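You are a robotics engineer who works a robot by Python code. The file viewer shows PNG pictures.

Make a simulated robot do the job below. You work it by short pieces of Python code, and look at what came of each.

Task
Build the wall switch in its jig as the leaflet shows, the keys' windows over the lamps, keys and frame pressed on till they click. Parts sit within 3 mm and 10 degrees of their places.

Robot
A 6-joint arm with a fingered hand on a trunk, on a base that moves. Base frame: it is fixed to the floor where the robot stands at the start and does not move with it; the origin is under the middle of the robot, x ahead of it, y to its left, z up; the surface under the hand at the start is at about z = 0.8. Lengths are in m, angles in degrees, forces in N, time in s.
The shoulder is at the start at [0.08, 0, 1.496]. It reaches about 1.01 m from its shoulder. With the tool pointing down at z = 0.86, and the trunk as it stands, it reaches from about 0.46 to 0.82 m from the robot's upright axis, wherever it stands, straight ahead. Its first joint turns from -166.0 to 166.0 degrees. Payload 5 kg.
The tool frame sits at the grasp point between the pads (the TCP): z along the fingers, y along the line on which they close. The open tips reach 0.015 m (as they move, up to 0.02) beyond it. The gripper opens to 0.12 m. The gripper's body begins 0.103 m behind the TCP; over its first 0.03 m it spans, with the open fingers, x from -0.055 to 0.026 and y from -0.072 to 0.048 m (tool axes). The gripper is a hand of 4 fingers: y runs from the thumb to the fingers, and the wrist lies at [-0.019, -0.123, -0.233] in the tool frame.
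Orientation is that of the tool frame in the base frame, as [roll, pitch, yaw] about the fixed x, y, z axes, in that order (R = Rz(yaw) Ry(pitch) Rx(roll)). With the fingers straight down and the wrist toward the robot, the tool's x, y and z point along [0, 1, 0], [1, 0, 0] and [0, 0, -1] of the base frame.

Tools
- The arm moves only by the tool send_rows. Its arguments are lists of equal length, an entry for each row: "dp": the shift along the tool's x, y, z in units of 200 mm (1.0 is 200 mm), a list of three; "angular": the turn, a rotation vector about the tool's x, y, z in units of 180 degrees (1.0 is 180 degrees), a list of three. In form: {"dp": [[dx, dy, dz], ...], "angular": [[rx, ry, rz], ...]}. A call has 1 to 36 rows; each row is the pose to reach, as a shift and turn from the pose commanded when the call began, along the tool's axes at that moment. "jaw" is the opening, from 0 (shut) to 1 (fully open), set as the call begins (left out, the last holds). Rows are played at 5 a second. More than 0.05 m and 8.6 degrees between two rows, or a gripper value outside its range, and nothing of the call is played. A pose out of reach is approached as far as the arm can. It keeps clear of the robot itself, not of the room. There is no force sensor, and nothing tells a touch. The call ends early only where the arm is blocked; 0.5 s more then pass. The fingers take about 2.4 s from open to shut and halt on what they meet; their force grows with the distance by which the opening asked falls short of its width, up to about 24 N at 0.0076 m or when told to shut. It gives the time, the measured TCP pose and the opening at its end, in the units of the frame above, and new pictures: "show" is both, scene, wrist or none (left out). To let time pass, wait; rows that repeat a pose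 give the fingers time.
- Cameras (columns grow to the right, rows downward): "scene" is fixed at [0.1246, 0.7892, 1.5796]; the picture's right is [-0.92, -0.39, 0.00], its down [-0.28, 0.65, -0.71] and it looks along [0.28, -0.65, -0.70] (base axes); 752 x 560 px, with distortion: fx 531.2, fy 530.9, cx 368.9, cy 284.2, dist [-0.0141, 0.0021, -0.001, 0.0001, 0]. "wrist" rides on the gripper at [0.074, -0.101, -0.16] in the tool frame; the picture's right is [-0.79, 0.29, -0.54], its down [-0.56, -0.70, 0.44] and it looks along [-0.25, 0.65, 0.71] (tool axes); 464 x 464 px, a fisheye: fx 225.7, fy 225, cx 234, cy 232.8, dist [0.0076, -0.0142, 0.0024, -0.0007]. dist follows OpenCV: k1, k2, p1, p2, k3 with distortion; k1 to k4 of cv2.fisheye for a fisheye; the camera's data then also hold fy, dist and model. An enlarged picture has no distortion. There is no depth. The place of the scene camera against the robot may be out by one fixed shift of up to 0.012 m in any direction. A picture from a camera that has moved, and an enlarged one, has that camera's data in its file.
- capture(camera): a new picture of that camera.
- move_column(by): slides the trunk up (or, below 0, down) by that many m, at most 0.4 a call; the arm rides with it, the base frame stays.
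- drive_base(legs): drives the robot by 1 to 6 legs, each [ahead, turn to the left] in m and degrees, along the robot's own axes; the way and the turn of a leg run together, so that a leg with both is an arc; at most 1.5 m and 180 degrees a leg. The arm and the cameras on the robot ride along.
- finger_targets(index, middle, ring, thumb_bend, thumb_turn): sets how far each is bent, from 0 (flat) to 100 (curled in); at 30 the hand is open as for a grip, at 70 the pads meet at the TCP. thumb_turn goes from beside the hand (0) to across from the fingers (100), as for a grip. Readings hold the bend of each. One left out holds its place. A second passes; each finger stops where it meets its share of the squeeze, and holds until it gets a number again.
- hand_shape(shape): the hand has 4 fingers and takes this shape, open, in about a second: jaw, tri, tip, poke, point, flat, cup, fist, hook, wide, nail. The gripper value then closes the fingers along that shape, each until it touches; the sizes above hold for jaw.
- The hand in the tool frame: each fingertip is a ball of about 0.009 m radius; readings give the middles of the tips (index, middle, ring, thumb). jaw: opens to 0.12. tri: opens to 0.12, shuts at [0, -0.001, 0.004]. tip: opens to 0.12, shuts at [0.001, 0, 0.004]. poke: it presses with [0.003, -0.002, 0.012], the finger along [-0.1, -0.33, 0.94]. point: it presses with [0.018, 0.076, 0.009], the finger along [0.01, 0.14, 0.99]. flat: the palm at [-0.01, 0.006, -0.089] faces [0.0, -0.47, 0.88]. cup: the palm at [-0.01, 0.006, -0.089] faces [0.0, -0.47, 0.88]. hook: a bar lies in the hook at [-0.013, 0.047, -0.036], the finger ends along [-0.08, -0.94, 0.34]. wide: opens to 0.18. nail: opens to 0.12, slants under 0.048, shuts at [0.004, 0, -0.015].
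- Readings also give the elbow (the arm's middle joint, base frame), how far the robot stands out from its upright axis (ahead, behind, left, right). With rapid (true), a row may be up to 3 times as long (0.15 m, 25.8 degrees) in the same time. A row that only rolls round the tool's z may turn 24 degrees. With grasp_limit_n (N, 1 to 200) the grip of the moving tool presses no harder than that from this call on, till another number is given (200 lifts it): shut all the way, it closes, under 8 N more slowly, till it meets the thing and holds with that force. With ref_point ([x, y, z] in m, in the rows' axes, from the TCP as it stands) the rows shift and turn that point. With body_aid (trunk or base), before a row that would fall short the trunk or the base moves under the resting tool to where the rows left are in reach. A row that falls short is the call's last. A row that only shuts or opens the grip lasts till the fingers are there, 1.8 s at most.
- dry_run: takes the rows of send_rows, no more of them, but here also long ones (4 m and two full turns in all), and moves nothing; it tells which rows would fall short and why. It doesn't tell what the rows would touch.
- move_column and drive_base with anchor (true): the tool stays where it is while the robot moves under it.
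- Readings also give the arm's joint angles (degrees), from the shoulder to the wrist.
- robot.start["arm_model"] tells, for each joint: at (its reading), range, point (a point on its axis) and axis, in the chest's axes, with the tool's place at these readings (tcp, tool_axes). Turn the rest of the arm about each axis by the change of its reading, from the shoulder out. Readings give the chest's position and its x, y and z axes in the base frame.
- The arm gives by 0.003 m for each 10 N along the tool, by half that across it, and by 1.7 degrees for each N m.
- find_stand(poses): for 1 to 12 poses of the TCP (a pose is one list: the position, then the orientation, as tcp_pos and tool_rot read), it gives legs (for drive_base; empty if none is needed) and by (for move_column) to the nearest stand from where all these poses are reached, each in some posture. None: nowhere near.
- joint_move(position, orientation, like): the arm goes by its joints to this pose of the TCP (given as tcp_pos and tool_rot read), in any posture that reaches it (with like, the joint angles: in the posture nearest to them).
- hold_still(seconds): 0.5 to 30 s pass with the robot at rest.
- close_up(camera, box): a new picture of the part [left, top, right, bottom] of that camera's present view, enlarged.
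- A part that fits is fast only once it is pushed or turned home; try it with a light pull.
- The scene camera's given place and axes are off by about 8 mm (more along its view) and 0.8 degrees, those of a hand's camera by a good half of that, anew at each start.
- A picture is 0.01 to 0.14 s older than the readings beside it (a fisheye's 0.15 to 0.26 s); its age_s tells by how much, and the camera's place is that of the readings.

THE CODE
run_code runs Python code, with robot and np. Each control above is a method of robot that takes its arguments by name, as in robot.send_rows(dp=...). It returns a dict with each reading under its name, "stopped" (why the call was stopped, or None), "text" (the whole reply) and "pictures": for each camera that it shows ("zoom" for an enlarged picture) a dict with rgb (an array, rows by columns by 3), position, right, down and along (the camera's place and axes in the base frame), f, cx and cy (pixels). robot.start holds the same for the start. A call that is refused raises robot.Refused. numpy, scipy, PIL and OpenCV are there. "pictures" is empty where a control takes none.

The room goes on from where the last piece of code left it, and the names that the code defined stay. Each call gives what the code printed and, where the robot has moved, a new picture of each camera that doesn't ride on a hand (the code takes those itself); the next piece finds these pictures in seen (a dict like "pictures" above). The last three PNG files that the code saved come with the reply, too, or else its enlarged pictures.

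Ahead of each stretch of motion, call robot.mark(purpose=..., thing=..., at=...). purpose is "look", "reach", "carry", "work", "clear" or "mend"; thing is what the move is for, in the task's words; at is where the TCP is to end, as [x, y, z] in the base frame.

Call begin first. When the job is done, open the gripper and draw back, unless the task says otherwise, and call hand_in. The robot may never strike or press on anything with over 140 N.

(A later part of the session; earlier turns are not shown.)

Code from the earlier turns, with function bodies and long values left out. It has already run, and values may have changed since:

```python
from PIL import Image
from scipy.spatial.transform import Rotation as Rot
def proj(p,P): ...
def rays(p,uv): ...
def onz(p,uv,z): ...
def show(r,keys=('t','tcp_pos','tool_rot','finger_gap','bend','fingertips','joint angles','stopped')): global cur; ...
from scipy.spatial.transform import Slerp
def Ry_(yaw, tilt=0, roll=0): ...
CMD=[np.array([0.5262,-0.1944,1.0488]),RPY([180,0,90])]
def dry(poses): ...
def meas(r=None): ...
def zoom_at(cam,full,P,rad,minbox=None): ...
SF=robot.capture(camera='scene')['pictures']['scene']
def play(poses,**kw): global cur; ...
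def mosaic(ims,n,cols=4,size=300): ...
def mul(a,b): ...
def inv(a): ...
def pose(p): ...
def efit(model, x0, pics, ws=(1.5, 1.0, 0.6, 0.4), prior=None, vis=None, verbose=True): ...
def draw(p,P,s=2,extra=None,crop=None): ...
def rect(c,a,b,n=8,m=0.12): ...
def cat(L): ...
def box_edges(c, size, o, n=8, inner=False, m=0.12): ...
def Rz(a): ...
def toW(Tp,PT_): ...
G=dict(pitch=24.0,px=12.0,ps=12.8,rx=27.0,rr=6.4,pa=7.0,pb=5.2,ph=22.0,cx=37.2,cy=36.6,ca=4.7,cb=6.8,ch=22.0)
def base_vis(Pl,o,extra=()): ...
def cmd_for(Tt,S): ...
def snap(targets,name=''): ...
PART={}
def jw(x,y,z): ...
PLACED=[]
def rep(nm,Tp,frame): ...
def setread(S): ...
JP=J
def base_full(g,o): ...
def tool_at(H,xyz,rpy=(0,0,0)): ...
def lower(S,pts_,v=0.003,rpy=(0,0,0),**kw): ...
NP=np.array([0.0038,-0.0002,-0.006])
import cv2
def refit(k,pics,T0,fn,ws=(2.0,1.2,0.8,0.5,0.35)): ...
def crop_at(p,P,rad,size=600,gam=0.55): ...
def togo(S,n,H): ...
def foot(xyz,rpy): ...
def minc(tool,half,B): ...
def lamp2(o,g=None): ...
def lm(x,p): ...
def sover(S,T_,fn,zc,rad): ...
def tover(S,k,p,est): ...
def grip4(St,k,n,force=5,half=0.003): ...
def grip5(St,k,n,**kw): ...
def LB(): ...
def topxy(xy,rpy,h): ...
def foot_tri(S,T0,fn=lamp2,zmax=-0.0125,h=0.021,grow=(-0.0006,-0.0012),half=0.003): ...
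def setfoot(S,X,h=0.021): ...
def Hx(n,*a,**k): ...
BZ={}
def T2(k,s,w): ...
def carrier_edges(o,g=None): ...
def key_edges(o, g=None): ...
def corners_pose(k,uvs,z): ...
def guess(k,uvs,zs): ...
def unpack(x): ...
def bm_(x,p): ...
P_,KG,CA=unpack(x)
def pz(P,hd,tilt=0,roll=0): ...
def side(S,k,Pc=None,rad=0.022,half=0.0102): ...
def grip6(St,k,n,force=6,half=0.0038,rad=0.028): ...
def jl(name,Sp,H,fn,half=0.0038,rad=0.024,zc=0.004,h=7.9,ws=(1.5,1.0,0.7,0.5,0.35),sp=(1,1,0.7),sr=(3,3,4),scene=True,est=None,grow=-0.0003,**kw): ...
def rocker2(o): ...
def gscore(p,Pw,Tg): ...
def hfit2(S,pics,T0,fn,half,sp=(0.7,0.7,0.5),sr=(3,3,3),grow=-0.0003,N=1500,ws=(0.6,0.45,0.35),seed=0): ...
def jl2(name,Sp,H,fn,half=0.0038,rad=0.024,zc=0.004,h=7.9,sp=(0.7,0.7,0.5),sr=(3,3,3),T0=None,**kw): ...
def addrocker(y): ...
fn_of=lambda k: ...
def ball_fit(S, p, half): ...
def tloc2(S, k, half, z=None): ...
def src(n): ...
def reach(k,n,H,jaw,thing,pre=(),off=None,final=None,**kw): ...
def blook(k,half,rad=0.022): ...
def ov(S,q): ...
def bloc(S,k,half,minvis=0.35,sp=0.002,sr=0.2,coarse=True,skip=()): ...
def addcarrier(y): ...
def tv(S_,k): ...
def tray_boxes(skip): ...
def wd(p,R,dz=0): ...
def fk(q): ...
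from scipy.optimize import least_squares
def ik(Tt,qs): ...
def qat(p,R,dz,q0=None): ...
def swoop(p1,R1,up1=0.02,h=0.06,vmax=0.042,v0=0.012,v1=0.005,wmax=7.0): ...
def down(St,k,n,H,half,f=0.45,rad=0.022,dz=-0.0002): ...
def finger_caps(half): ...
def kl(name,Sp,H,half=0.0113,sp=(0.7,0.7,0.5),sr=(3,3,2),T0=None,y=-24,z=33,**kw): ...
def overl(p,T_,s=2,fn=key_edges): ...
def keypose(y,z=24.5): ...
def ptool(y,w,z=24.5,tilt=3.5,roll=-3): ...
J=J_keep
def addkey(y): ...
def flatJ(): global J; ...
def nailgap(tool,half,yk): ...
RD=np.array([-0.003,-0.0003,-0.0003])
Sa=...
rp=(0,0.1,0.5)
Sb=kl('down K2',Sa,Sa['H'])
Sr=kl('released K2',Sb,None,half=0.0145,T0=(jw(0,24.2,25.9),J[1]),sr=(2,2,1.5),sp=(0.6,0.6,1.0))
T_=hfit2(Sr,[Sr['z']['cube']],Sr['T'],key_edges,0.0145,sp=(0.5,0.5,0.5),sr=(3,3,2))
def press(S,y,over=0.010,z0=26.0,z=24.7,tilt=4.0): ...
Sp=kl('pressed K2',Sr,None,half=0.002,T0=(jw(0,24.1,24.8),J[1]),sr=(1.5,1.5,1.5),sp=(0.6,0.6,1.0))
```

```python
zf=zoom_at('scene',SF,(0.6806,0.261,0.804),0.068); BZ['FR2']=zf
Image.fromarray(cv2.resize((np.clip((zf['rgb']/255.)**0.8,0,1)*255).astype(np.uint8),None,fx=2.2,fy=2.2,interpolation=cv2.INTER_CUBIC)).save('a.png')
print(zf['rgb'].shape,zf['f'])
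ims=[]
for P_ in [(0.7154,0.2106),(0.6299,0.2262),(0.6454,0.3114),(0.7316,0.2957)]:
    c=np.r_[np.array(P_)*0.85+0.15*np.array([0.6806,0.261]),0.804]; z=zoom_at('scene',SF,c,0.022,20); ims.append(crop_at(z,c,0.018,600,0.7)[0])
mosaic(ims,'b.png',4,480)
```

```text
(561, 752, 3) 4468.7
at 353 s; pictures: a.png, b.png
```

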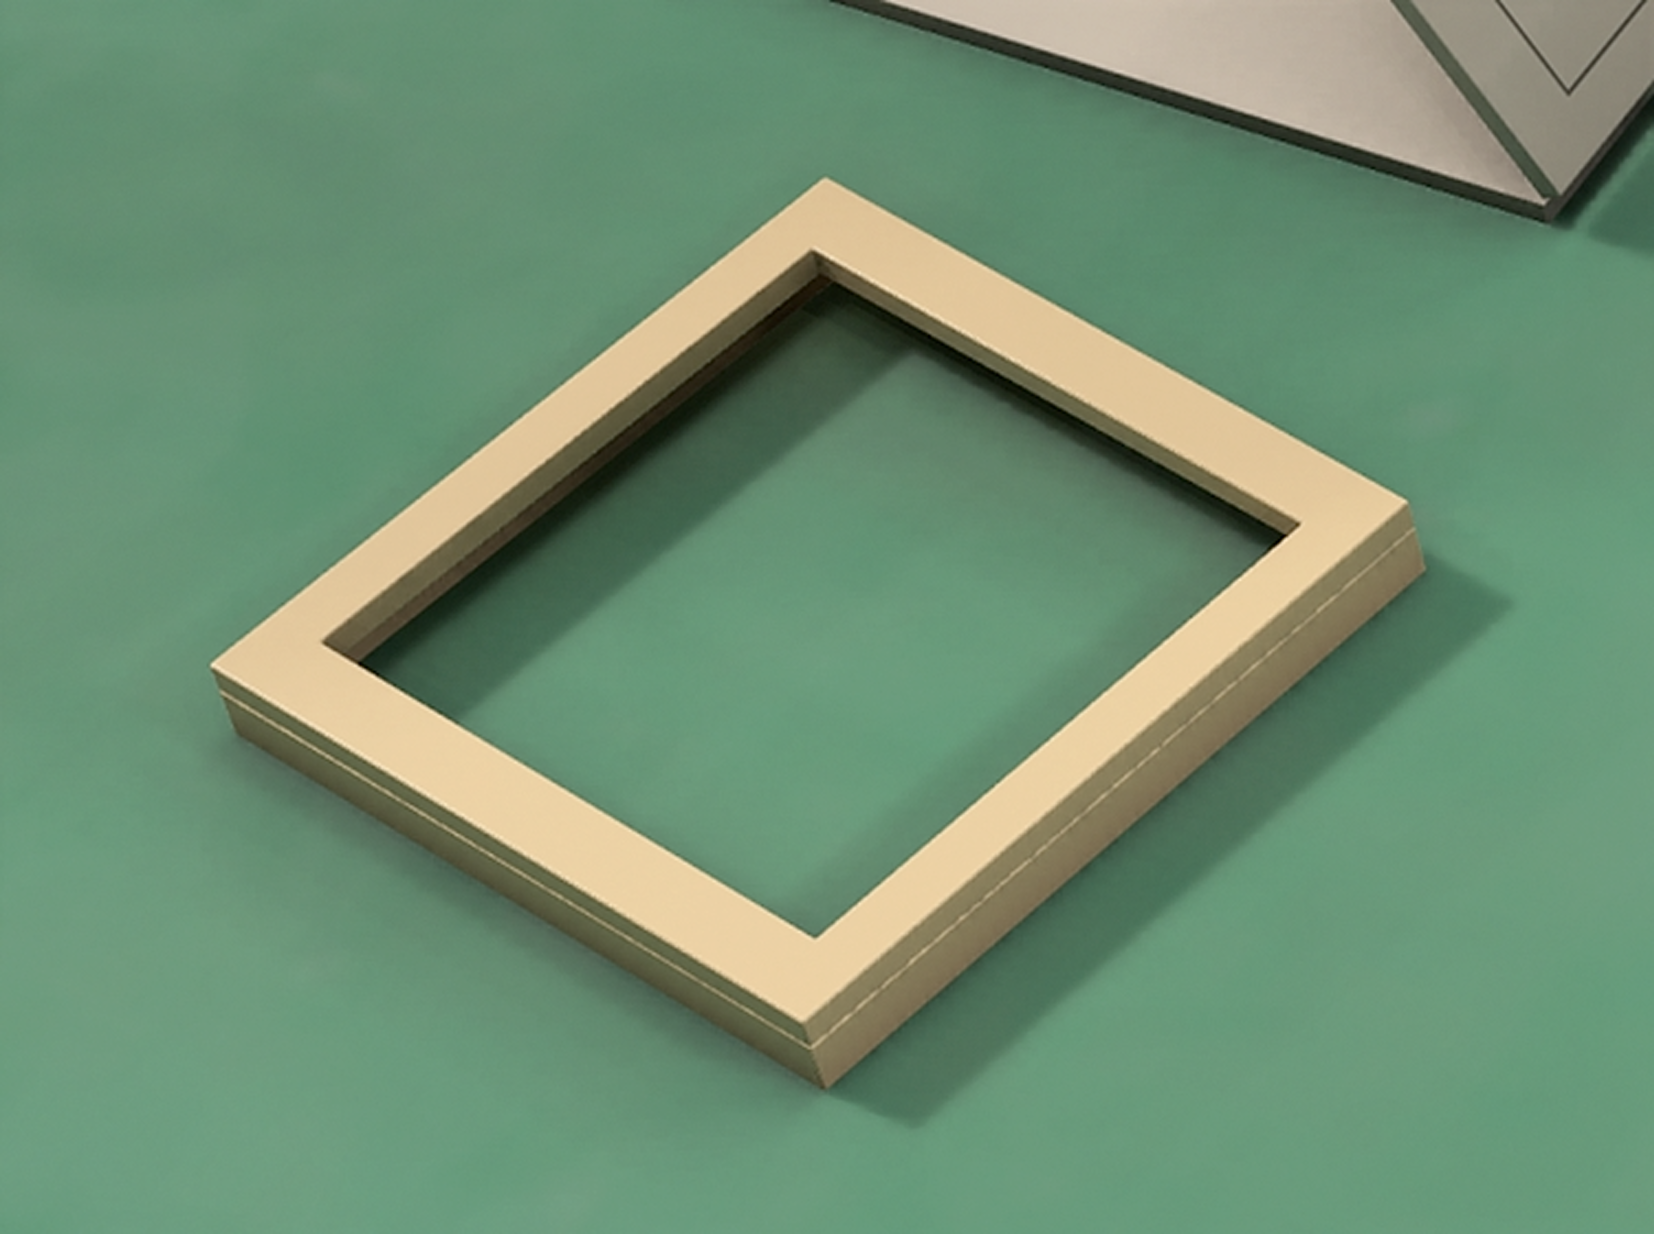

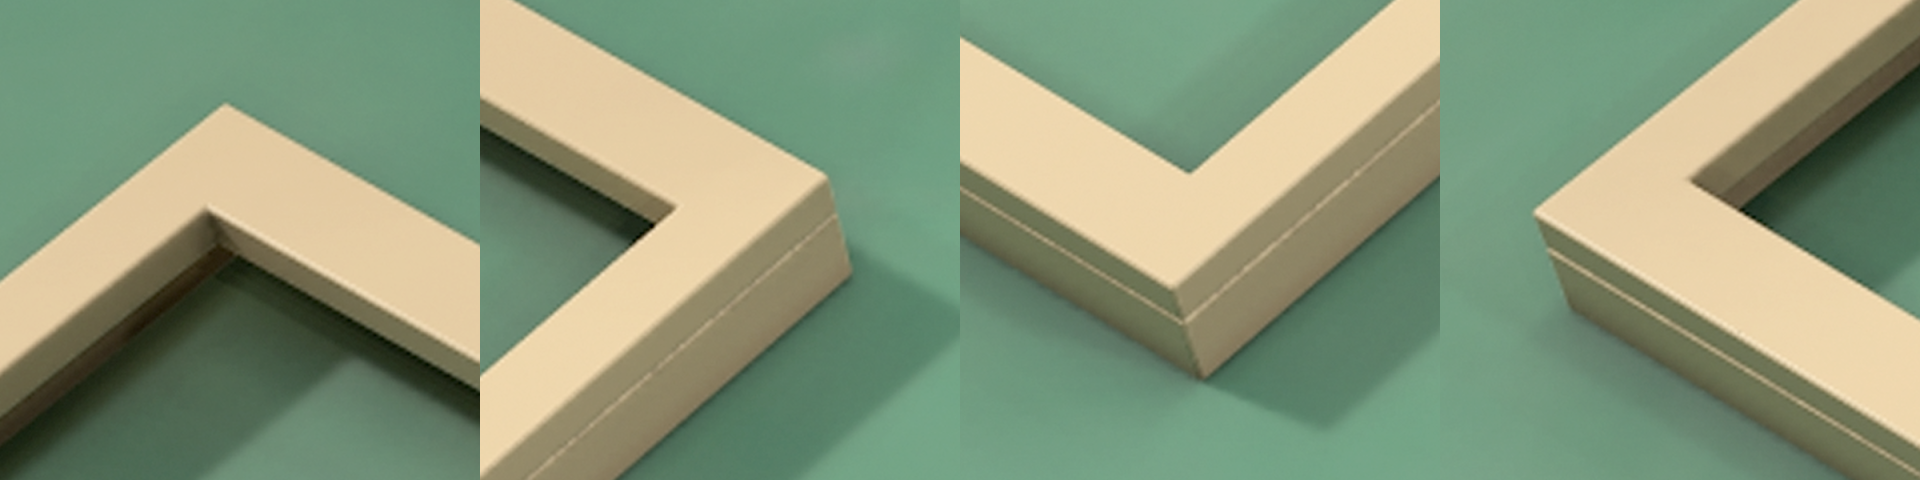

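```python
FG=dict(a=0.087,b=0.087,ia=0.0697,ib=0.072,h=0.0083)
def frame_edges(o,g=None):
    g=g or FG; return cat([box_edges(np.zeros(3),np.array([g['a'],g['b'],g['h']]),o,24,inner=False,m=0.04),rect([0,0,0],g['ia'],g['ib'],24)])
def frame_top(g): return cat([rect([0,0,0],g['a'],g['b'],24),rect([0,0,0],g['ia'],g['ib'],24)])
uvs=(np.array([(826,177),(1408,502),(806,1021),(210,665),(812,251),(1301,524),(815,939),(323,642)])+0.5)/2.2-0.5
for zz in(0.8083,):
    Q=onz(zf,uvs,zz); print(Q.round(4)); 
    for o_ in(0,4): print([round(float(np.linalg.norm(Q[o_+(i+1)%4]-Q[o_+i]))*1000,2) for i in range(4)])
T0=(np.array([0.6806,0.261,0.8083]),Rz(79.7))
def mk(x): 
    g=dict(a=0.087+x[3],b=0.087+x[4],ia=0.0697+x[5],ib=0.072+x[6],h=0.0083+x[7]); return (np.array([T0[0][0]+x[0],T0[0][1]+x[1],0.8+g['h']]),T0[1]*Rot.from_euler('z',x[2])),g
def m(x,p):
    T_,g=mk(x); return toW(T_,frame_edges(T0[1].inv().apply(pose(p)[0]-T0[0]),g))
x=efit(m,np.zeros(8),[zf],ws=(1.2,0.8,0.5,0.35,0.3)); TF,FG=mk(x); print(TF[0],TF[1].as_euler('xyz',degrees=True),{k:round(v*1000,2) for k,v in FG.items()})
Image.fromarray(draw(zf,m(x,zf)[0],2,crop=40)).save('a.png')
# heights of the seam and of the inner faces
def hit(uv_,axis,val):
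    o,d=rays(zf,((np.array([uv_])+0.5)/2.2-0.5)); o=TF[1].inv().apply(o-TF[0]); d=TF[1].inv().apply(d[0]); t=(val-o[axis])/d[axis]; return ((o+t*d)*1000).round(1)
print('seam',hit((812,1046),0,FG['a']/2),'inner lower',hit((1282,540),0,-FG['ia']/2),hit((340,654),1,-FG['ib']/2),hit((358,664),1,-FG['ib']/2))
```

```text
[[0.7163 0.2097 0.8083]
 [0.6308 0.2257 0.8083]
 [0.6466 0.3108 0.8083]
 [0.7324 0.2952 0.8083]
 [0.711  0.2198 0.8083]
 [0.6394 0.2329 0.8083]
 [0.6523 0.3014 0.8083]
 [0.7236 0.2879 0.8083]]
[87.0, 86.55, 87.15, 87.06]
[72.73, 69.66, 72.63, 69.31]
  fit n [231] med mm 0.017 inl 1.0
[0.68   0.262  0.8107] [ 0.      0.     79.4016] {'a': np.float64(86.82), 'b': np.float64(86.86), 'ia': np.float64(69.48), 'ib': np.float64(72.74), 'h': np.float64(10.7)}
seam [43.4 44.  -3.2] inner lower [-34.7  32.4  -5. ] [ 33.1 -36.4  -3.5] [ 31.6 -36.4  -6.4]
at 353 s; pictures: a.png
```

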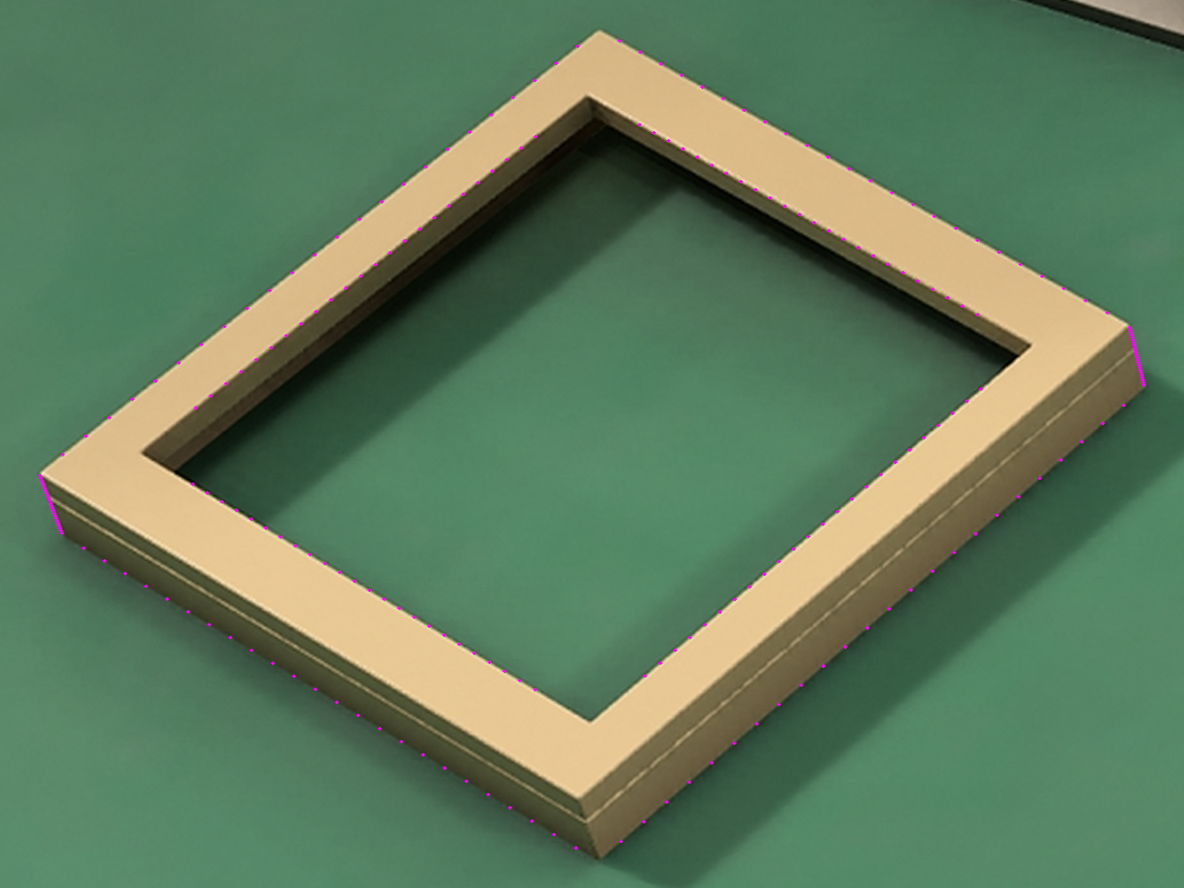

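```python
p0,R0=CMD[0].copy(),CMD[1]
npw=p0+R0.apply(NP)
def twist(a,dz=0): R=Rz(a)*R0; return (npw-R.apply(NP)+[0,0,dz],R)
robot.mark(purpose='work',thing='key',at=twist(-2)[0].round(4).tolist())
r=play([twist(-2.0)]*3)
Sp2=kl('twisted K2',Sp,None,half=0.002,T0=(jw(0,24.1,24.7),J[1]*Rz(0.7)),sr=(1.5,1.5,1.5),sp=(0.6,0.6,1.0))
```

```text
t 354.1 tcp [0.4343 0.1255 0.8374] rot [176.7, -4.6, -3.9] err mm [1.5 1.8 9. ] deg [ 0.07 -0.78 -0.04] gap 0.0001 tips [[0.0063, 0.0043, -0.0162], [0.0023, -0.009, -0.0179]] stopped None
  fit n [41, 0, 91, 0, 57, 30, 29] med mm 0.056 inl 0.95
  vs cmd [0.37 0.56 9.37] [ 0.26 -0.73 -0.24] vs read [-0.41 -1.18  0.28] [ 0.18  0.05 -0.14]
  base in jig [-0.29 -0.04 -0.  ] [-0.  -0.   0.1]
nails at [ 0.61 25.43 28.54]
  fit n [60, 27] med mm 0.034 inl 0.97
key [ 0.12 24.04 24.56] [-0.5 -0.6  1.4]
in tool [ 3.13  1.02 -2.  ] [-176.9   -3.5   -7. ]
at 354 s; pictures: scene, a.png
```

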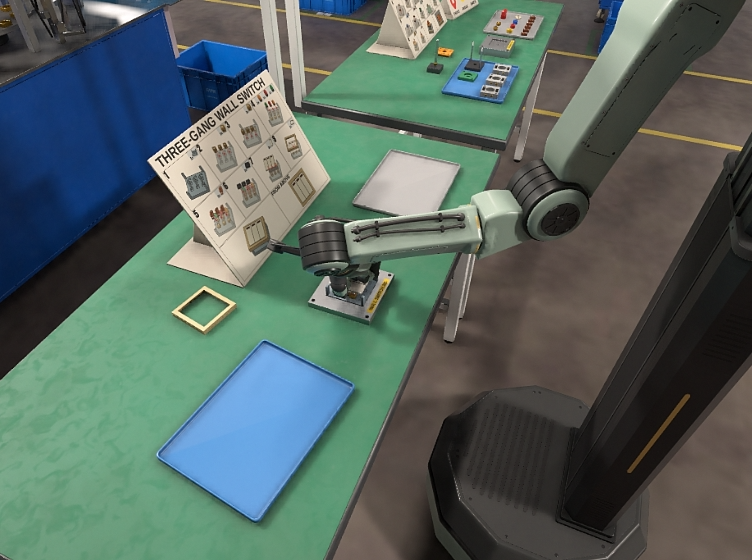

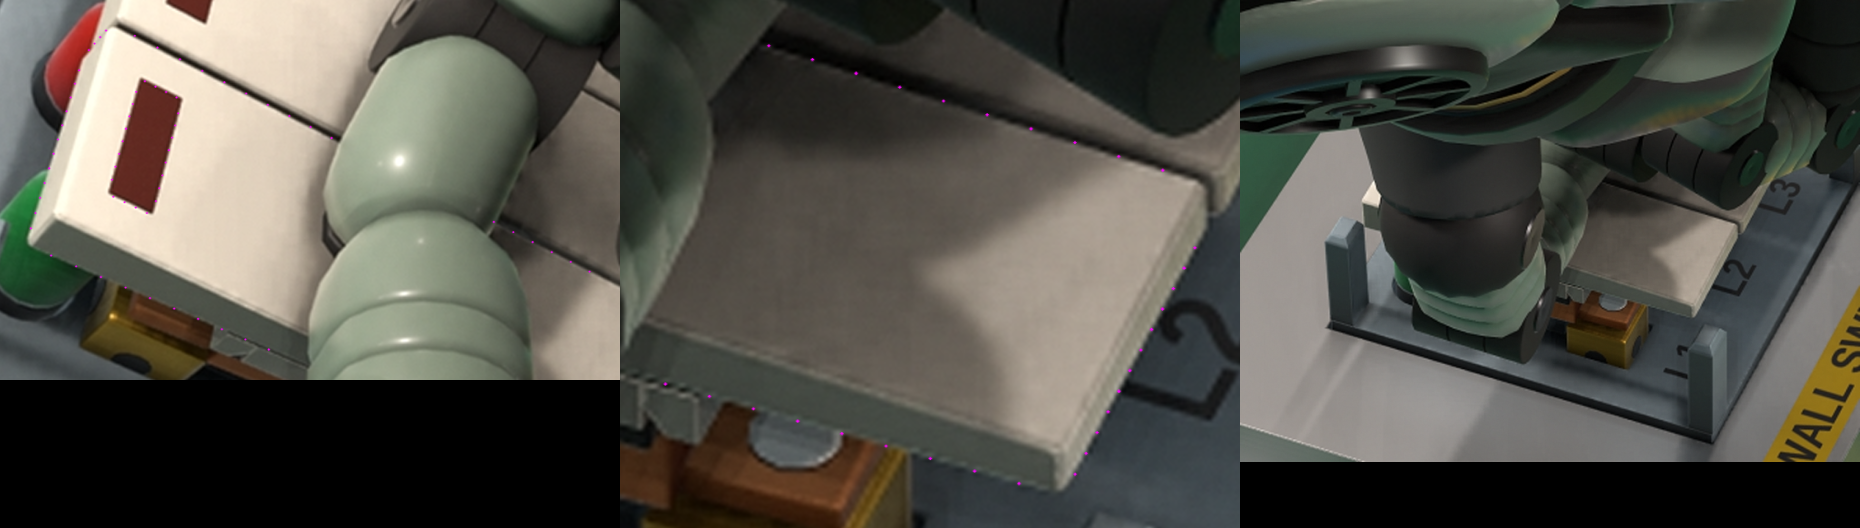

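```python
sc=robot.capture(camera='scene')['pictures']['scene']
B_=onz(sc,np.array([(243,285),(166,264),(331,178)],float),0.8); print(B_.round(3))
d_=(B_[1]-B_[0]); d_/=np.linalg.norm(d_); n_=np.cross(d_,[0,0,1])
o,d=rays(sc,np.array([(148,160.)])); t=((B_[0]-o)@n_)/(d[0]@n_); LT=o+t*d[0]; print('top corner',LT.round(3),'side dir',d_.round(3),'normal',n_.round(3))
print('frame centre to the side plane',((TF[0]-B_[0])@n_).round(3))
R79=Ry_(79.4)
for c_ in [(-0.06,0.088,-0.02),(-0.06,0.088,-0.12),(-0.06,-0.08,-0.12),(-0.045,0.075,0)]:
    Pw=TF[0]+R79.apply(c_); print(c_,Pw.round(3),((Pw-B_[0])@n_).round(3))
```

```text
[[ 0.652  0.17   0.8  ]
 [ 0.838  0.182  0.8  ]
 [ 0.657 -0.254  0.8  ]]
top corner [0.794 0.179 1.064] side dir [ 0.998  0.062 -0.   ] normal [ 0.062 -0.998  0.   ]
frame centre to the side plane -0.09
(-0.06, 0.088, -0.02) [0.755 0.187 0.831] -0.01
(-0.06, 0.088, -0.12) [0.755 0.187 0.931] -0.01
(-0.06, -0.08, -0.12) [0.59  0.218 0.931] -0.051
(-0.045, 0.075, 0) [0.745 0.204 0.811] -0.028
at 354 s; pictures: none, as the robot has not moved
```

```python
addkey(24)
def curve(ctrl,R1,up0=0.02,f1=0.95,vmax=0.042,v0=0.007,v1=0.008,wmax=7.0,tail=0.0):
    p0,R0=CMD; a=p0+[0,0,up0]; C=np.array([a]+list(ctrl),float); n=len(C)-1; t=np.linspace(0,1,80)[:,None]
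    from math import comb
    Bz=sum(comb(n,i)*(1-t)**(n-i)*t**i*C[i] for i in range(n+1)); P=np.concatenate([p0+(a-p0)*t,Bz,C[-1]-np.array([0,0,tail])*t])
    s=np.r_[0,np.cumsum(np.linalg.norm(np.diff(P,axis=0),axis=1))]+np.arange(len(P))*1e-9; L=s[-1]; s0=s[80]; s1=s0+(s[159]-s0)*f1
    ang=np.degrees((R0.inv()*R1).magnitude()); sl=Slerp([0,1],Rot.concatenate([R0,R1])); vmax=min(vmax,wmax/max(ang,1e-6)*(s1-s0)); out=[];x=0
    while x<L-1e-6:
        v=min(np.sqrt(v0**2+2*0.007*x),max(v1,np.sqrt(v1**2+2*0.006*(L-x))-0.006),vmax); x=L if L-x-v<0.002 else x+v
        out.append((np.array([np.interp(x,s,P[:,i]) for i in range(3)]),sl(float(np.clip((x-s0)/(s1-s0),0,1)))))
    return out
goal=np.array([0.682,0.274,0.938]); R79=Ry_(79.4)
P=curve([CMD[0]+[0.005,0.005,0.05],(0.52,0.28,0.93),goal],R79,up0=0.02,f1=0.8); print(len(P)); d=dry(P); print(d)
assert d.startswith('every row')
print([round(wd(p,R,0.102),3) for p,R in P][-6:])
robot.mark(purpose='reach',thing='frame',at=[0.682,0.262,0.815])
r=play(P); print(r['joint angles'])
r=robot.hand_shape(shape='tri'); show(r,('t','tcp_pos','finger_gap','bend','fingertips','stopped'))
zj=zoom_at('scene',SF,JP[0]+[0,0,0.015],0.06); BZ['jig_keys']=zj
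Image.fromarray(cv2.resize(zj['rgb'],None,fx=1.7,fy=1.7,interpolation=cv2.INTER_CUBIC)).save('a.png')
```

```text
19
every row is in reach
fingertips at the last pose, as now bent (base frame): [[0.688, 0.279, 0.953], [0.677, 0.264, 1.007], [0.671, 0.243, 1.014], [0.674, 0.278, 0.955]]
[np.float64(0.632), np.float64(0.648), np.float64(0.662), np.float64(0.673), np.float64(0.68), np.float64(0.683)]
t 358.2 tcp [0.6823 0.2734 0.9363] rot [-179.9, -0.1, 79.3] err mm [ 0.3 -0.6 -1.7] deg [ 0.12  0.08 -0.1 ] gap 0.0001 tips [[0.0061, 0.0049, -0.0152], [0.0021, -0.009, -0.0176]] stopped None
[-27.2, 34.7, 0.0, 61.0, -23.7, -66.9, 41.7]
{'t': 359.1, 'tcp_pos': [0.6821, 0.2737, 0.9363], 'finger_gap': 0.109, 'bend': [32.0, 36.0, 96.0, 33.0, 97.0], 'fingertips': [[0.01, 0.0673, 0.0035], [-0.0123, 0.0594, 0.005], [-0.0328, -0.007, -0.0672], [0.0021, -0.0657, 0.004]], 'stopped': None}
at 359 s; pictures: scene, a.png
```

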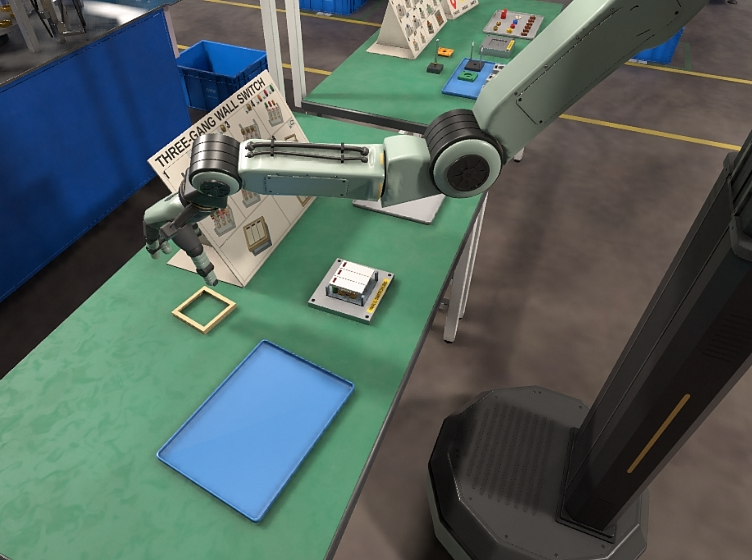

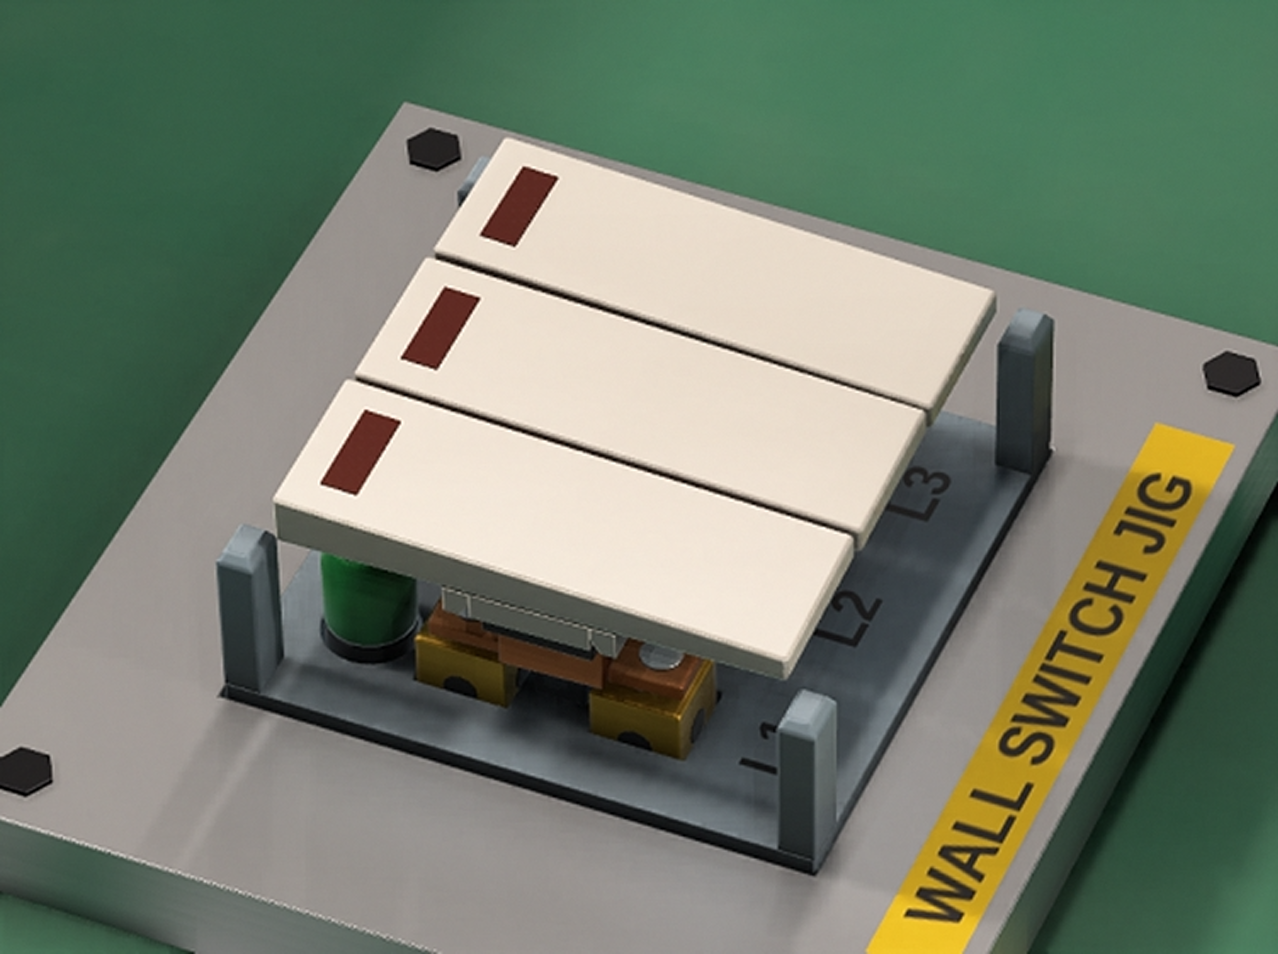

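```python
def base_fit(p):
    global J
    o=J[1].inv().apply(pose(p)[0]-J[0]); B=base_full(G,o); ok=base_vis(B[0],o,PLACED); B=(B[0][ok],B[1][ok]); J0=J
    mk=lambda x:mul(J0,(np.array([x[0],x[1],0]),Rot.from_euler('z',x[2])))
    x=efit(lambda x,p:toW(mk(x),B),np.zeros(3),[p],ws=(1.0,0.7,0.5,0.35)); J=mk(x); rep('base in jig',J,JP)
base_fit(zj)
def key_top(o=None,g=KG):
    L,W=g['L']/2,g['W']/2; zt=lambda x:g['t0']+(g['t1']-g['t0'])*(x+L)/(2*L); E=key_edges(np.array([-1.,-1,1]) if o is None else o); return E
KP={}
for y,yw in((-24,0.3),(0,1.2),(24,1.4)):
    T0=(jw(0,y,24.5),J[1]*Rz(yw)); o=T0[1].inv().apply(pose(zj)[0]-T0[0]); E=key_edges(o); ok=np.ones(len(E[0]),bool) if y==24 else ~((E[0][:,1]>0.011)&(E[0][:,2]<0.001))
    KP[y]=refit('K',[zj],T0,lambda o_:(E[0][ok],E[1][ok]),ws=(0.6,0.45,0.35,0.3)); rep(f'key {y}',KP[y],J)
c0=np.array(cur['chest position'])
r=robot.move_column(by=-0.10); show(r,('t','tcp_pos','tool_rot','joint angles','chest position','fingertips','stopped'))
CMD[0]=CMD[0]+[0,0,-0.10]; print(((meas()[0]-CMD[0])*1000).round(1))
PART['FR']=TF; ONTRAY={'FR'}
_fo=fn_of
fn_of=lambda k: frame_edges if k=='FR' else _fo(k)
St=snap({'FR':(TF[0],0.07)},'look FR'); setread(St); St['est']=St['est0']=(St['read'][0]+RD,St['read'][1]); St['scene']['part']=zoom_at('scene',SF,TF[0],0.08)
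mosaic([ov(St,'FR'),St['scene']['part']['rgb'],St['full']['rgb']],'a.png',3,640)
```

```text
fit n [76] med mm 0.025 inl 0.97
base in jig [-0.18 -0.18 -0.  ] [-0.  -0.   0.1]
  fit n [69] med mm 0.041 inl 0.91
moved mm [0.   0.12] deg 0.0
key -24 [  0.   -23.88  24.5 ] [0.  0.  0.3]
  fit n [68] med mm 0.058 inl 1.0
moved mm [-0.    0.03] deg -0.4
key 0 [-0.    0.03 24.5 ] [0.  0.  0.8]
  fit n [95] med mm 0.061 inl 0.96
moved mm [0.01 0.07] deg -0.3
key 24 [ 0.01 24.07 24.5 ] [0.  0.  1.1]
{'t': 363.0, 'tcp_pos': [0.683, 0.2739, 0.8389], 'tool_rot': [179.8, 0.0, 79.4], 'joint angles': [-27.3, 34.8, 0.0, 61.0, -23.8, -66.9, 41.8], 'chest position': [-0.0613, 0.0003, 1.3875], 'fingertips': [[0.0114, 0.0673, 0.005], [-0.0107, 0.0693, 0.0044], [-0.0335, -0.0074, -0.0651], [-0.0004, -0.0687, 0.0026]], 'stopped': None}
[ 1.  -0.1  0.9]
at 364 s; pictures: scene, a.png
```

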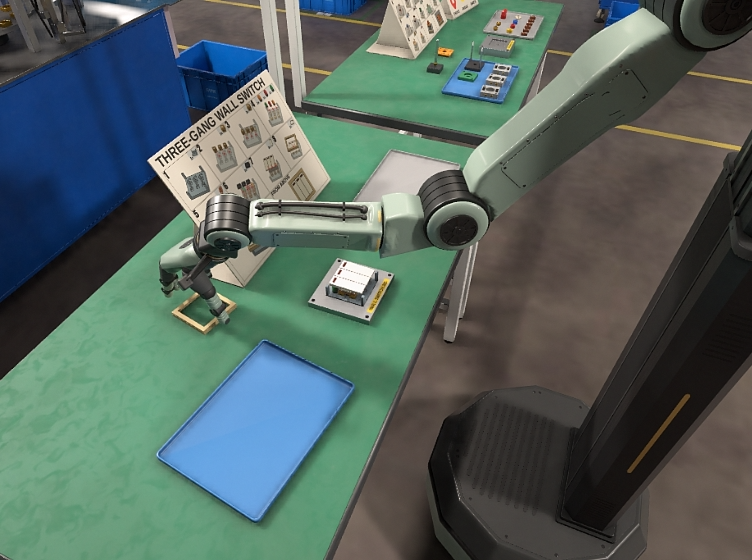

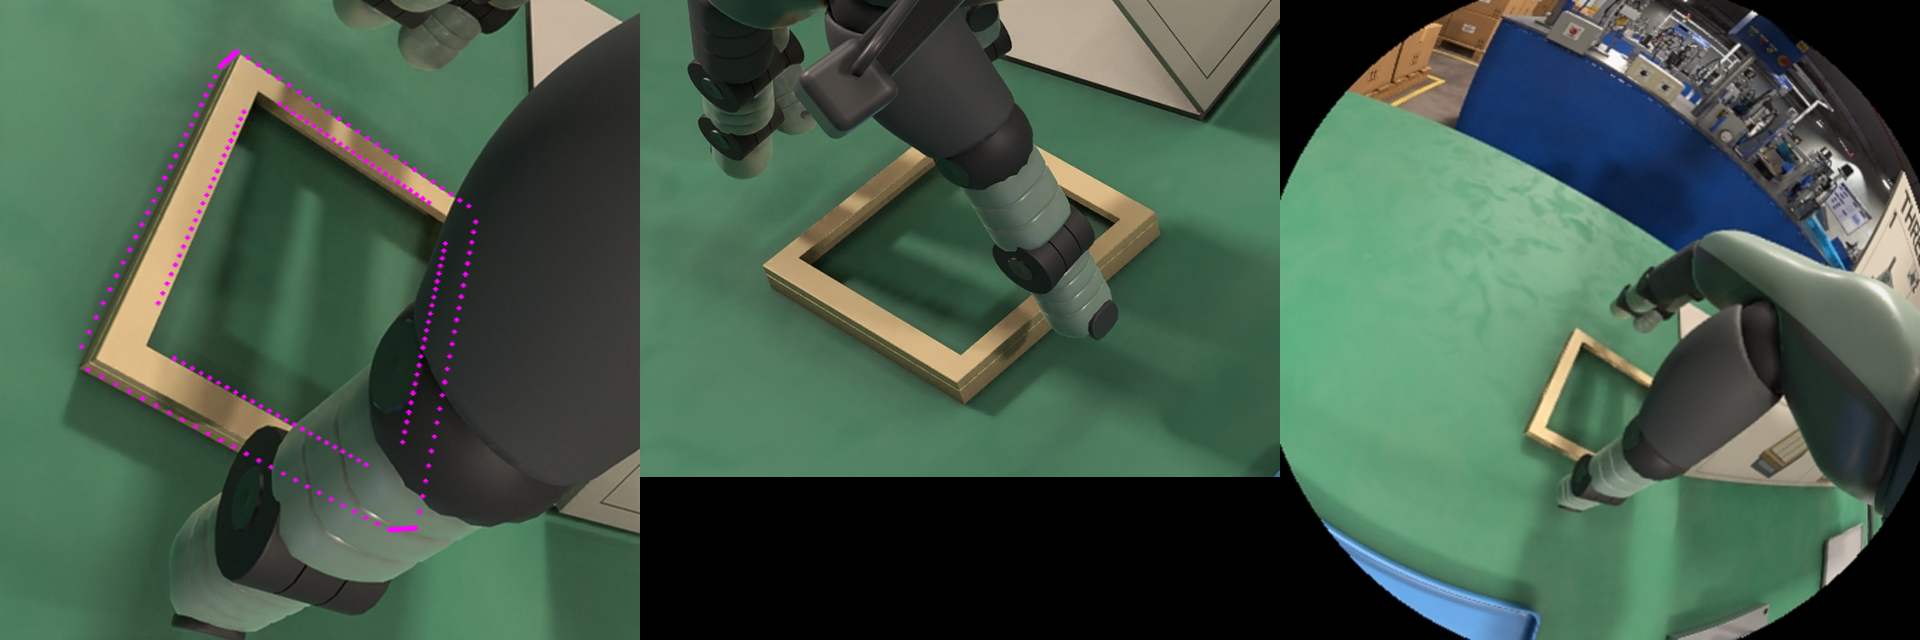

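```python
def finger_caps_tri(half):
    A=np.array; t=A([0,-half-0.009,0.003]); ip=A([0,-half*0.85-0.013,-0.023]); mc=A([0,-half*0.5-0.018,-0.06])
    O=[(t,ip,0.0115),(ip+[-0.006,0,0],ip+[0.006,0,0],0.013),(ip,mc,0.014),(mc,A([-0.005,-0.025,-0.11]),0.022)]
    for x in(0.011,-0.011): O+=[(A([x,half+0.009,0.005]),A([x,half+0.013,-0.014]),0.0095),(A([x,half+0.013,-0.014]),A([x,half*0.8+0.022,-0.04]),0.0135),(A([x,half*0.8+0.022,-0.04]),A([x,0.035,-0.09]),0.015)]
    O.append((A([-0.033,0.03,-0.047]),A([-0.033,-0.007,-0.066]),0.013)); return O
finger_caps=finger_caps_tri
def floc(S,half):
    bloc(S,'FR',half,sp=0.002,sr=0.15); return S
floc(St,0.06)
def Hf(z=0.0045,x=0.0,y=0.0005): return inv((np.array([x,y,z]),Ry_(0)))
HF=Hf(); St['P']=TF; togo(St,0,HF)
print(dry([(CMD[0]+St['d'],CMD[1])]))
im=draw(St['scene']['part'],St['est'][0]+St['est'][1].apply(np.array(cur['fingertips'])),2)
mosaic(bloc.ims+[im],'a.png',2,900)
```

```text
coarse [1. 1. 0.] ['FR']
  fit n [112] med mm 0.122 inl 0.65
  est [0.6808 0.2745 0.8378] vs cmd [-1.17  0.51 -0.18] [ 1.46 -0.93  0.5 ] vs est0 [-0.39 -0.48 -0.31]
  est-read [-2.39  0.22 -0.61] [ 1.4  -0.83  0.58]
to go mm [ -1.36 -12.39 -22.62] deg [-1.46  0.93 -0.5 ] nails in part [16.05  1.74 33.22]
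every row is in reach
fingertips at the last pose, as now bent (base frame): [[0.749, 0.26, 0.81], [0.747, 0.238, 0.81], [0.667, 0.23, 0.88], [0.614, 0.274, 0.813]]
at 366 s; pictures: scene, a.png
```

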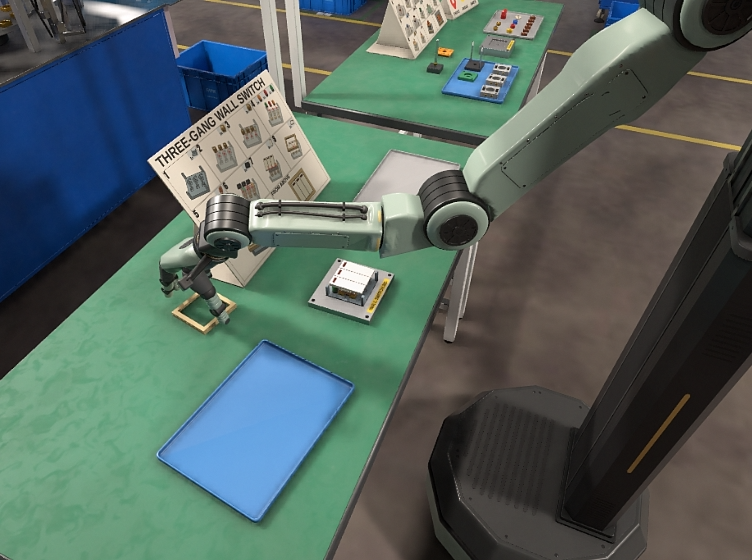

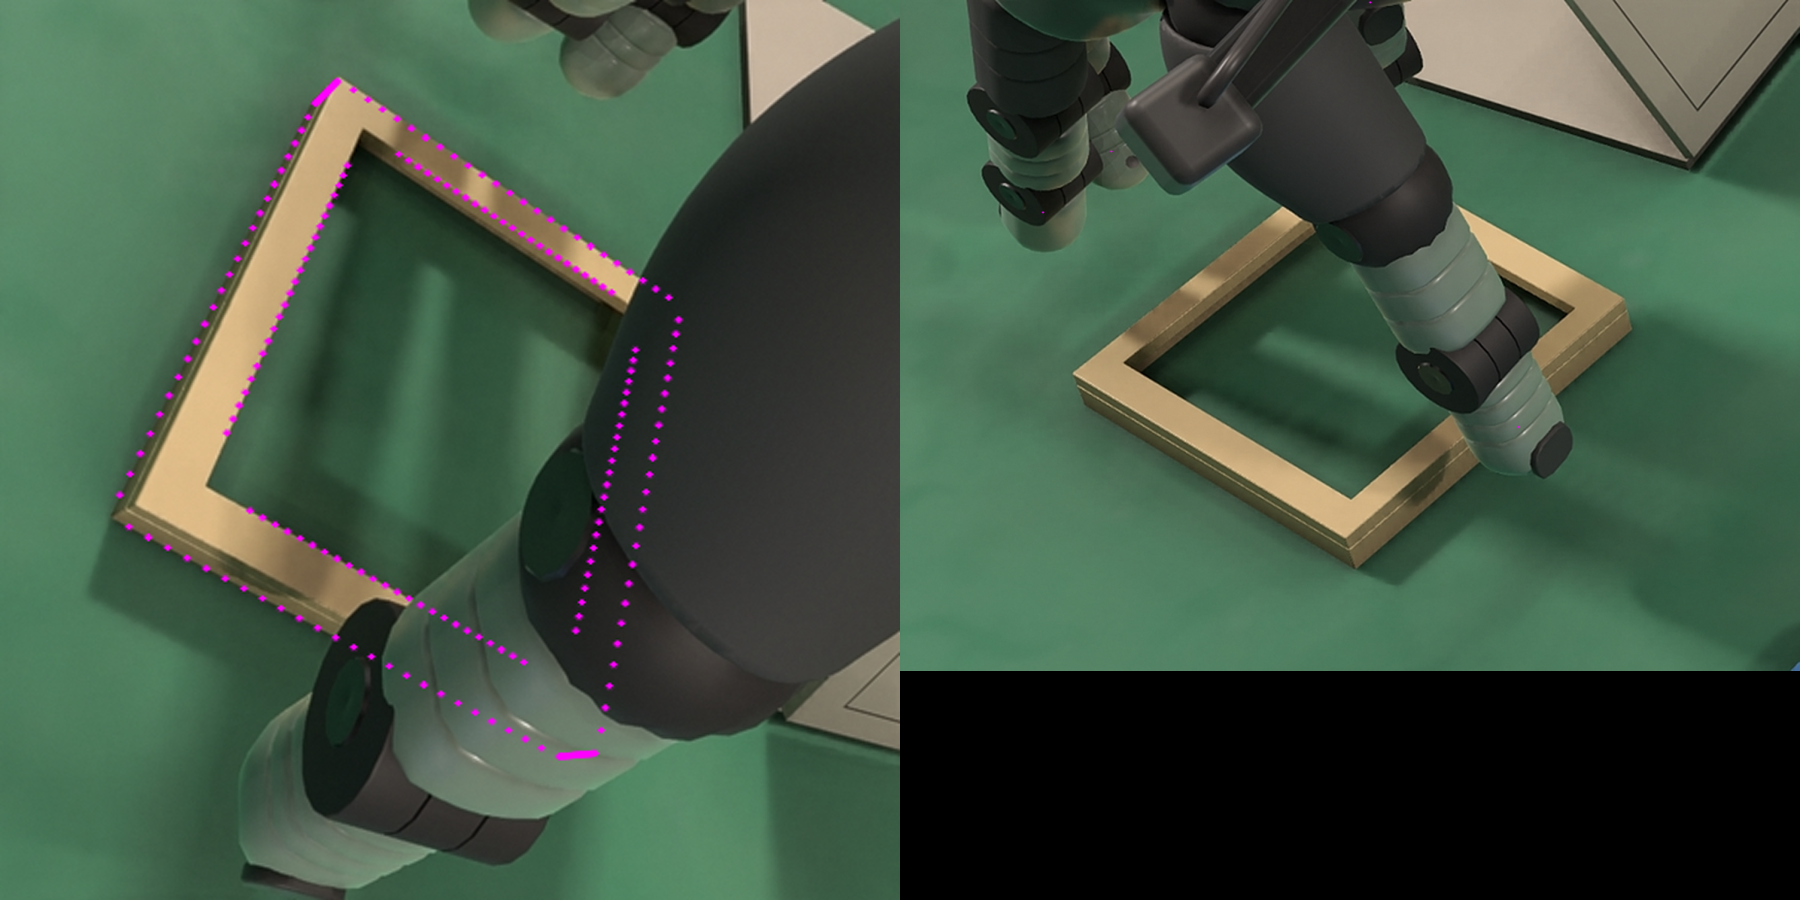

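```python
St=snap({'FR':(TF[0],0.07)},'look FR'); setread(St); St['est']=St['est0']=(St['read'][0]+RD,St['read'][1]); St['scene']['part']=zoom_at('scene',SF,TF[0],0.08)
Z=St['z']['FR']; im=cv2.resize(Z['rgb'],None,fx=3,fy=3,interpolation=cv2.INTER_CUBIC); print(Z['rgb'].shape); Image.fromarray(im[:1100,:1000]).save('a.png')
print(proj(Z,toW(TF,(np.array([[sx*FG['a']/2,sy*FG['b']/2,z] for sx,sy,z in((1,-1,0),(1,1,0),(1,1,-FG['h']),(1,-1,-FG['h']))]),np.zeros((4,3))))[0])*3)
```

```text
(464, 464, 3)
[[515.3366 110.0054]
 [197.4295 767.5373]
 [159.4658 787.6967]
 [476.2302 146.3465]]
at 368 s; pictures: a.png
```

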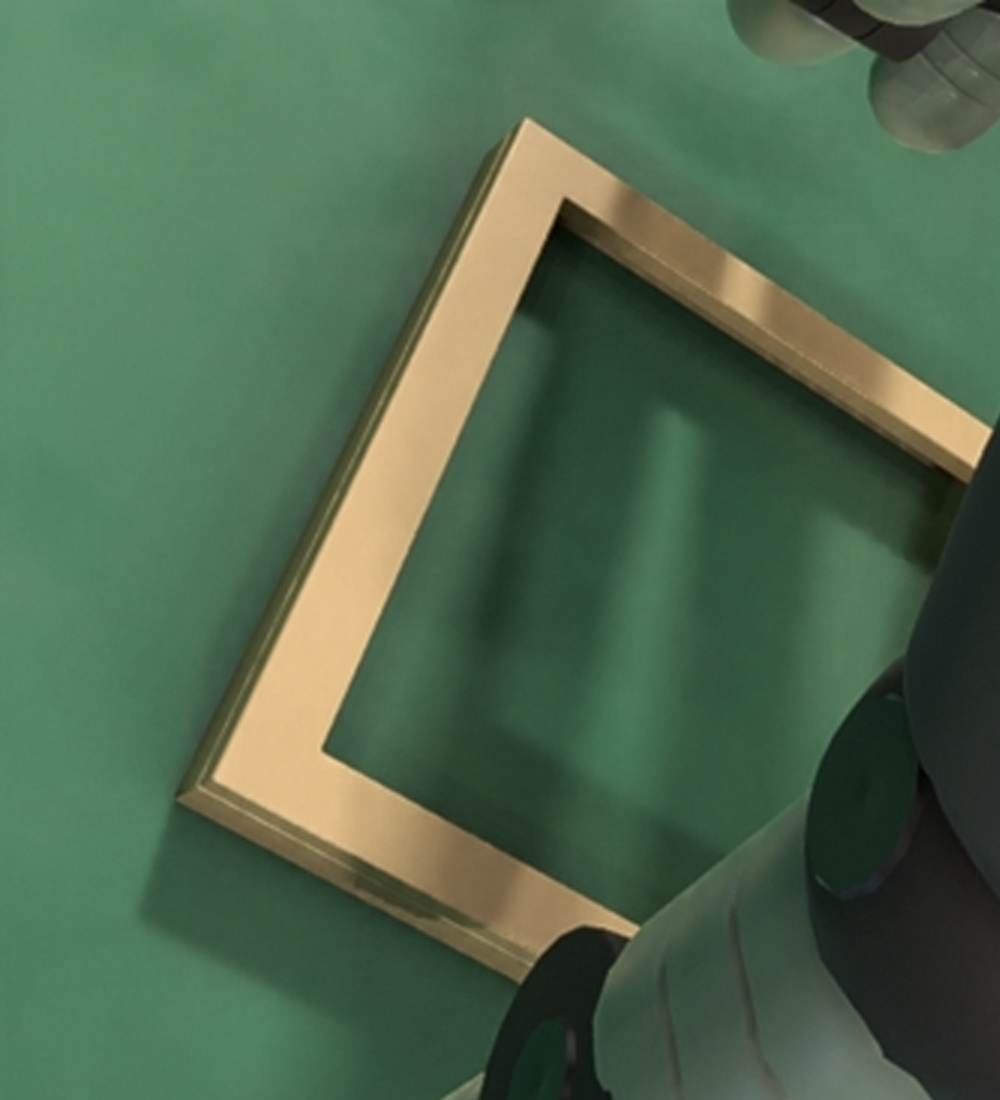

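```python
Pl=np.array([[FG['a']/2,-FG['b']/2,0],[FG['a']/2,FG['b']/2,0],[FG['a']/2,FG['b']/2,-FG['h']],[FG['a']/2,-FG['b']/2,-FG['h']],[FG['ia']/2,-FG['ib']/2,0],[FG['ia']/2,FG['ib']/2,0]])
uo=(np.array([(527,118),(213,779),(177,797),(488,155),(567,197),(323,749)])+0.5)/3-0.5; Pw=TF[0]+TF[1].apply(Pl)
s=least_squares(lambda d:(proj(Z,Pw-d/1000)-uo).ravel(),np.zeros(3)); print(s.x.round(2),s.fun.round(1))
St['est0']=(St['est0'][0]+s.x/1000,St['est0'][1])
bloc(St,'FR',0.06,coarse=False,sp=0.001,sr=0.1); St['P']=TF; togo(St,0,HF)
mosaic(bloc.ims,'a.png',1,800)
```

```text
[ 0.42  1.64 -0.26] [ 0.3  0.1  0.4 -0.5 -0.5  0.1  0.2 -0.2 -0.4  0.2 -0.1  0.4]
  fit n [118] med mm 0.16 inl 0.55
  est [0.6808 0.2745 0.8377] vs cmd [-1.21  0.46 -0.28] [ 1.66 -0.84  0.65] vs est0 [ 0.03 -1.06 -0.52]
  est-read [-2.55  0.27 -1.08] [ 1.66 -0.72  0.75]
to go mm [ -1.32 -12.34 -22.53] deg [-1.66  0.84 -0.65] nails in part [15.98  1.77 33.14]
at 368 s; pictures: a.png
```

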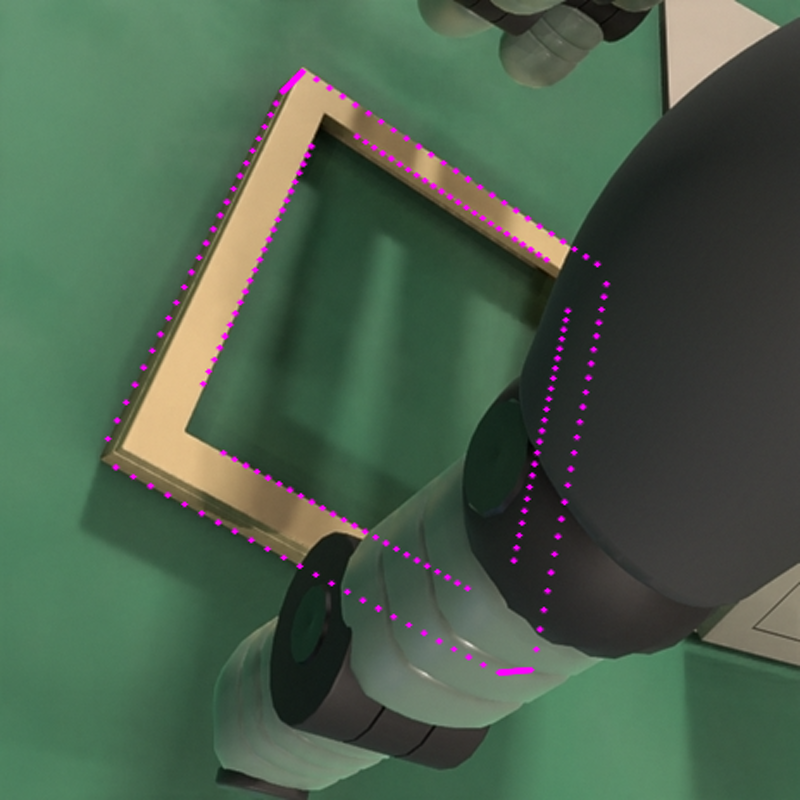

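```python
St['est']=St['est0']; HF=Hf(z=0.0052); togo(St,0,HF); d=St['d']; p0,R0=CMD[0].copy(),CMD[1]
robot.mark(purpose='reach',thing='frame',at=(p0+d).round(4).tolist())
r=play([(p0+d*[0.4,0.4,0.2],R0),(p0+d*[0.85,0.85,0.45],R0),(p0+d*[1,1,0.7],R0),(p0+d*[1,1,0.87],R0),(p0+d,R0),(p0+d,R0)],jaw=0.82); print(r['fingertips'],r['chest position'])
S2=snap({'FR':(TF[0],0.07)},'at FR'); setread(S2); S2['est']=S2['est0']=(St['est'][0]+d,S2['read'][1]); S2['scene']['part']=zoom_at('scene',SF,TF[0],0.075)
print(((S2['read'][0]-St['read'][0]-d)*1000).round(2))
im=draw(S2['scene']['part'],S2['est'][0]+S2['est'][1].apply(np.array(cur['fingertips'])),2)
mosaic([draw(S2['z']['FR'],Pw,2),im],'a.png',2,930)
```

```text
to go mm [ -1.29 -13.41 -22.34] deg [-0.01  0.12  0.1 ] nails in part [17.21  1.9  33.54]
t 369.3 tcp [0.6815 0.2598 0.8143] rot [179.8, 0.0, 79.4] err mm [ 0.8 -0.8 -1.4] deg [-0.04 -0.2  -0.  ] gap 0.0966 tips [[0.0112, 0.0578, 0.0058], [0.0008, -0.0601, 0.0032]] stopped None
[[0.0112, 0.0578, 0.0058], [-0.0105, 0.0596, 0.0045], [-0.0335, -0.0074, -0.0651], [0.0008, -0.0601, 0.0032]] [-0.061, 0.0003, 1.3875]
[-0.18 -0.46 -1.84]
at 369 s; pictures: scene, a.png
```

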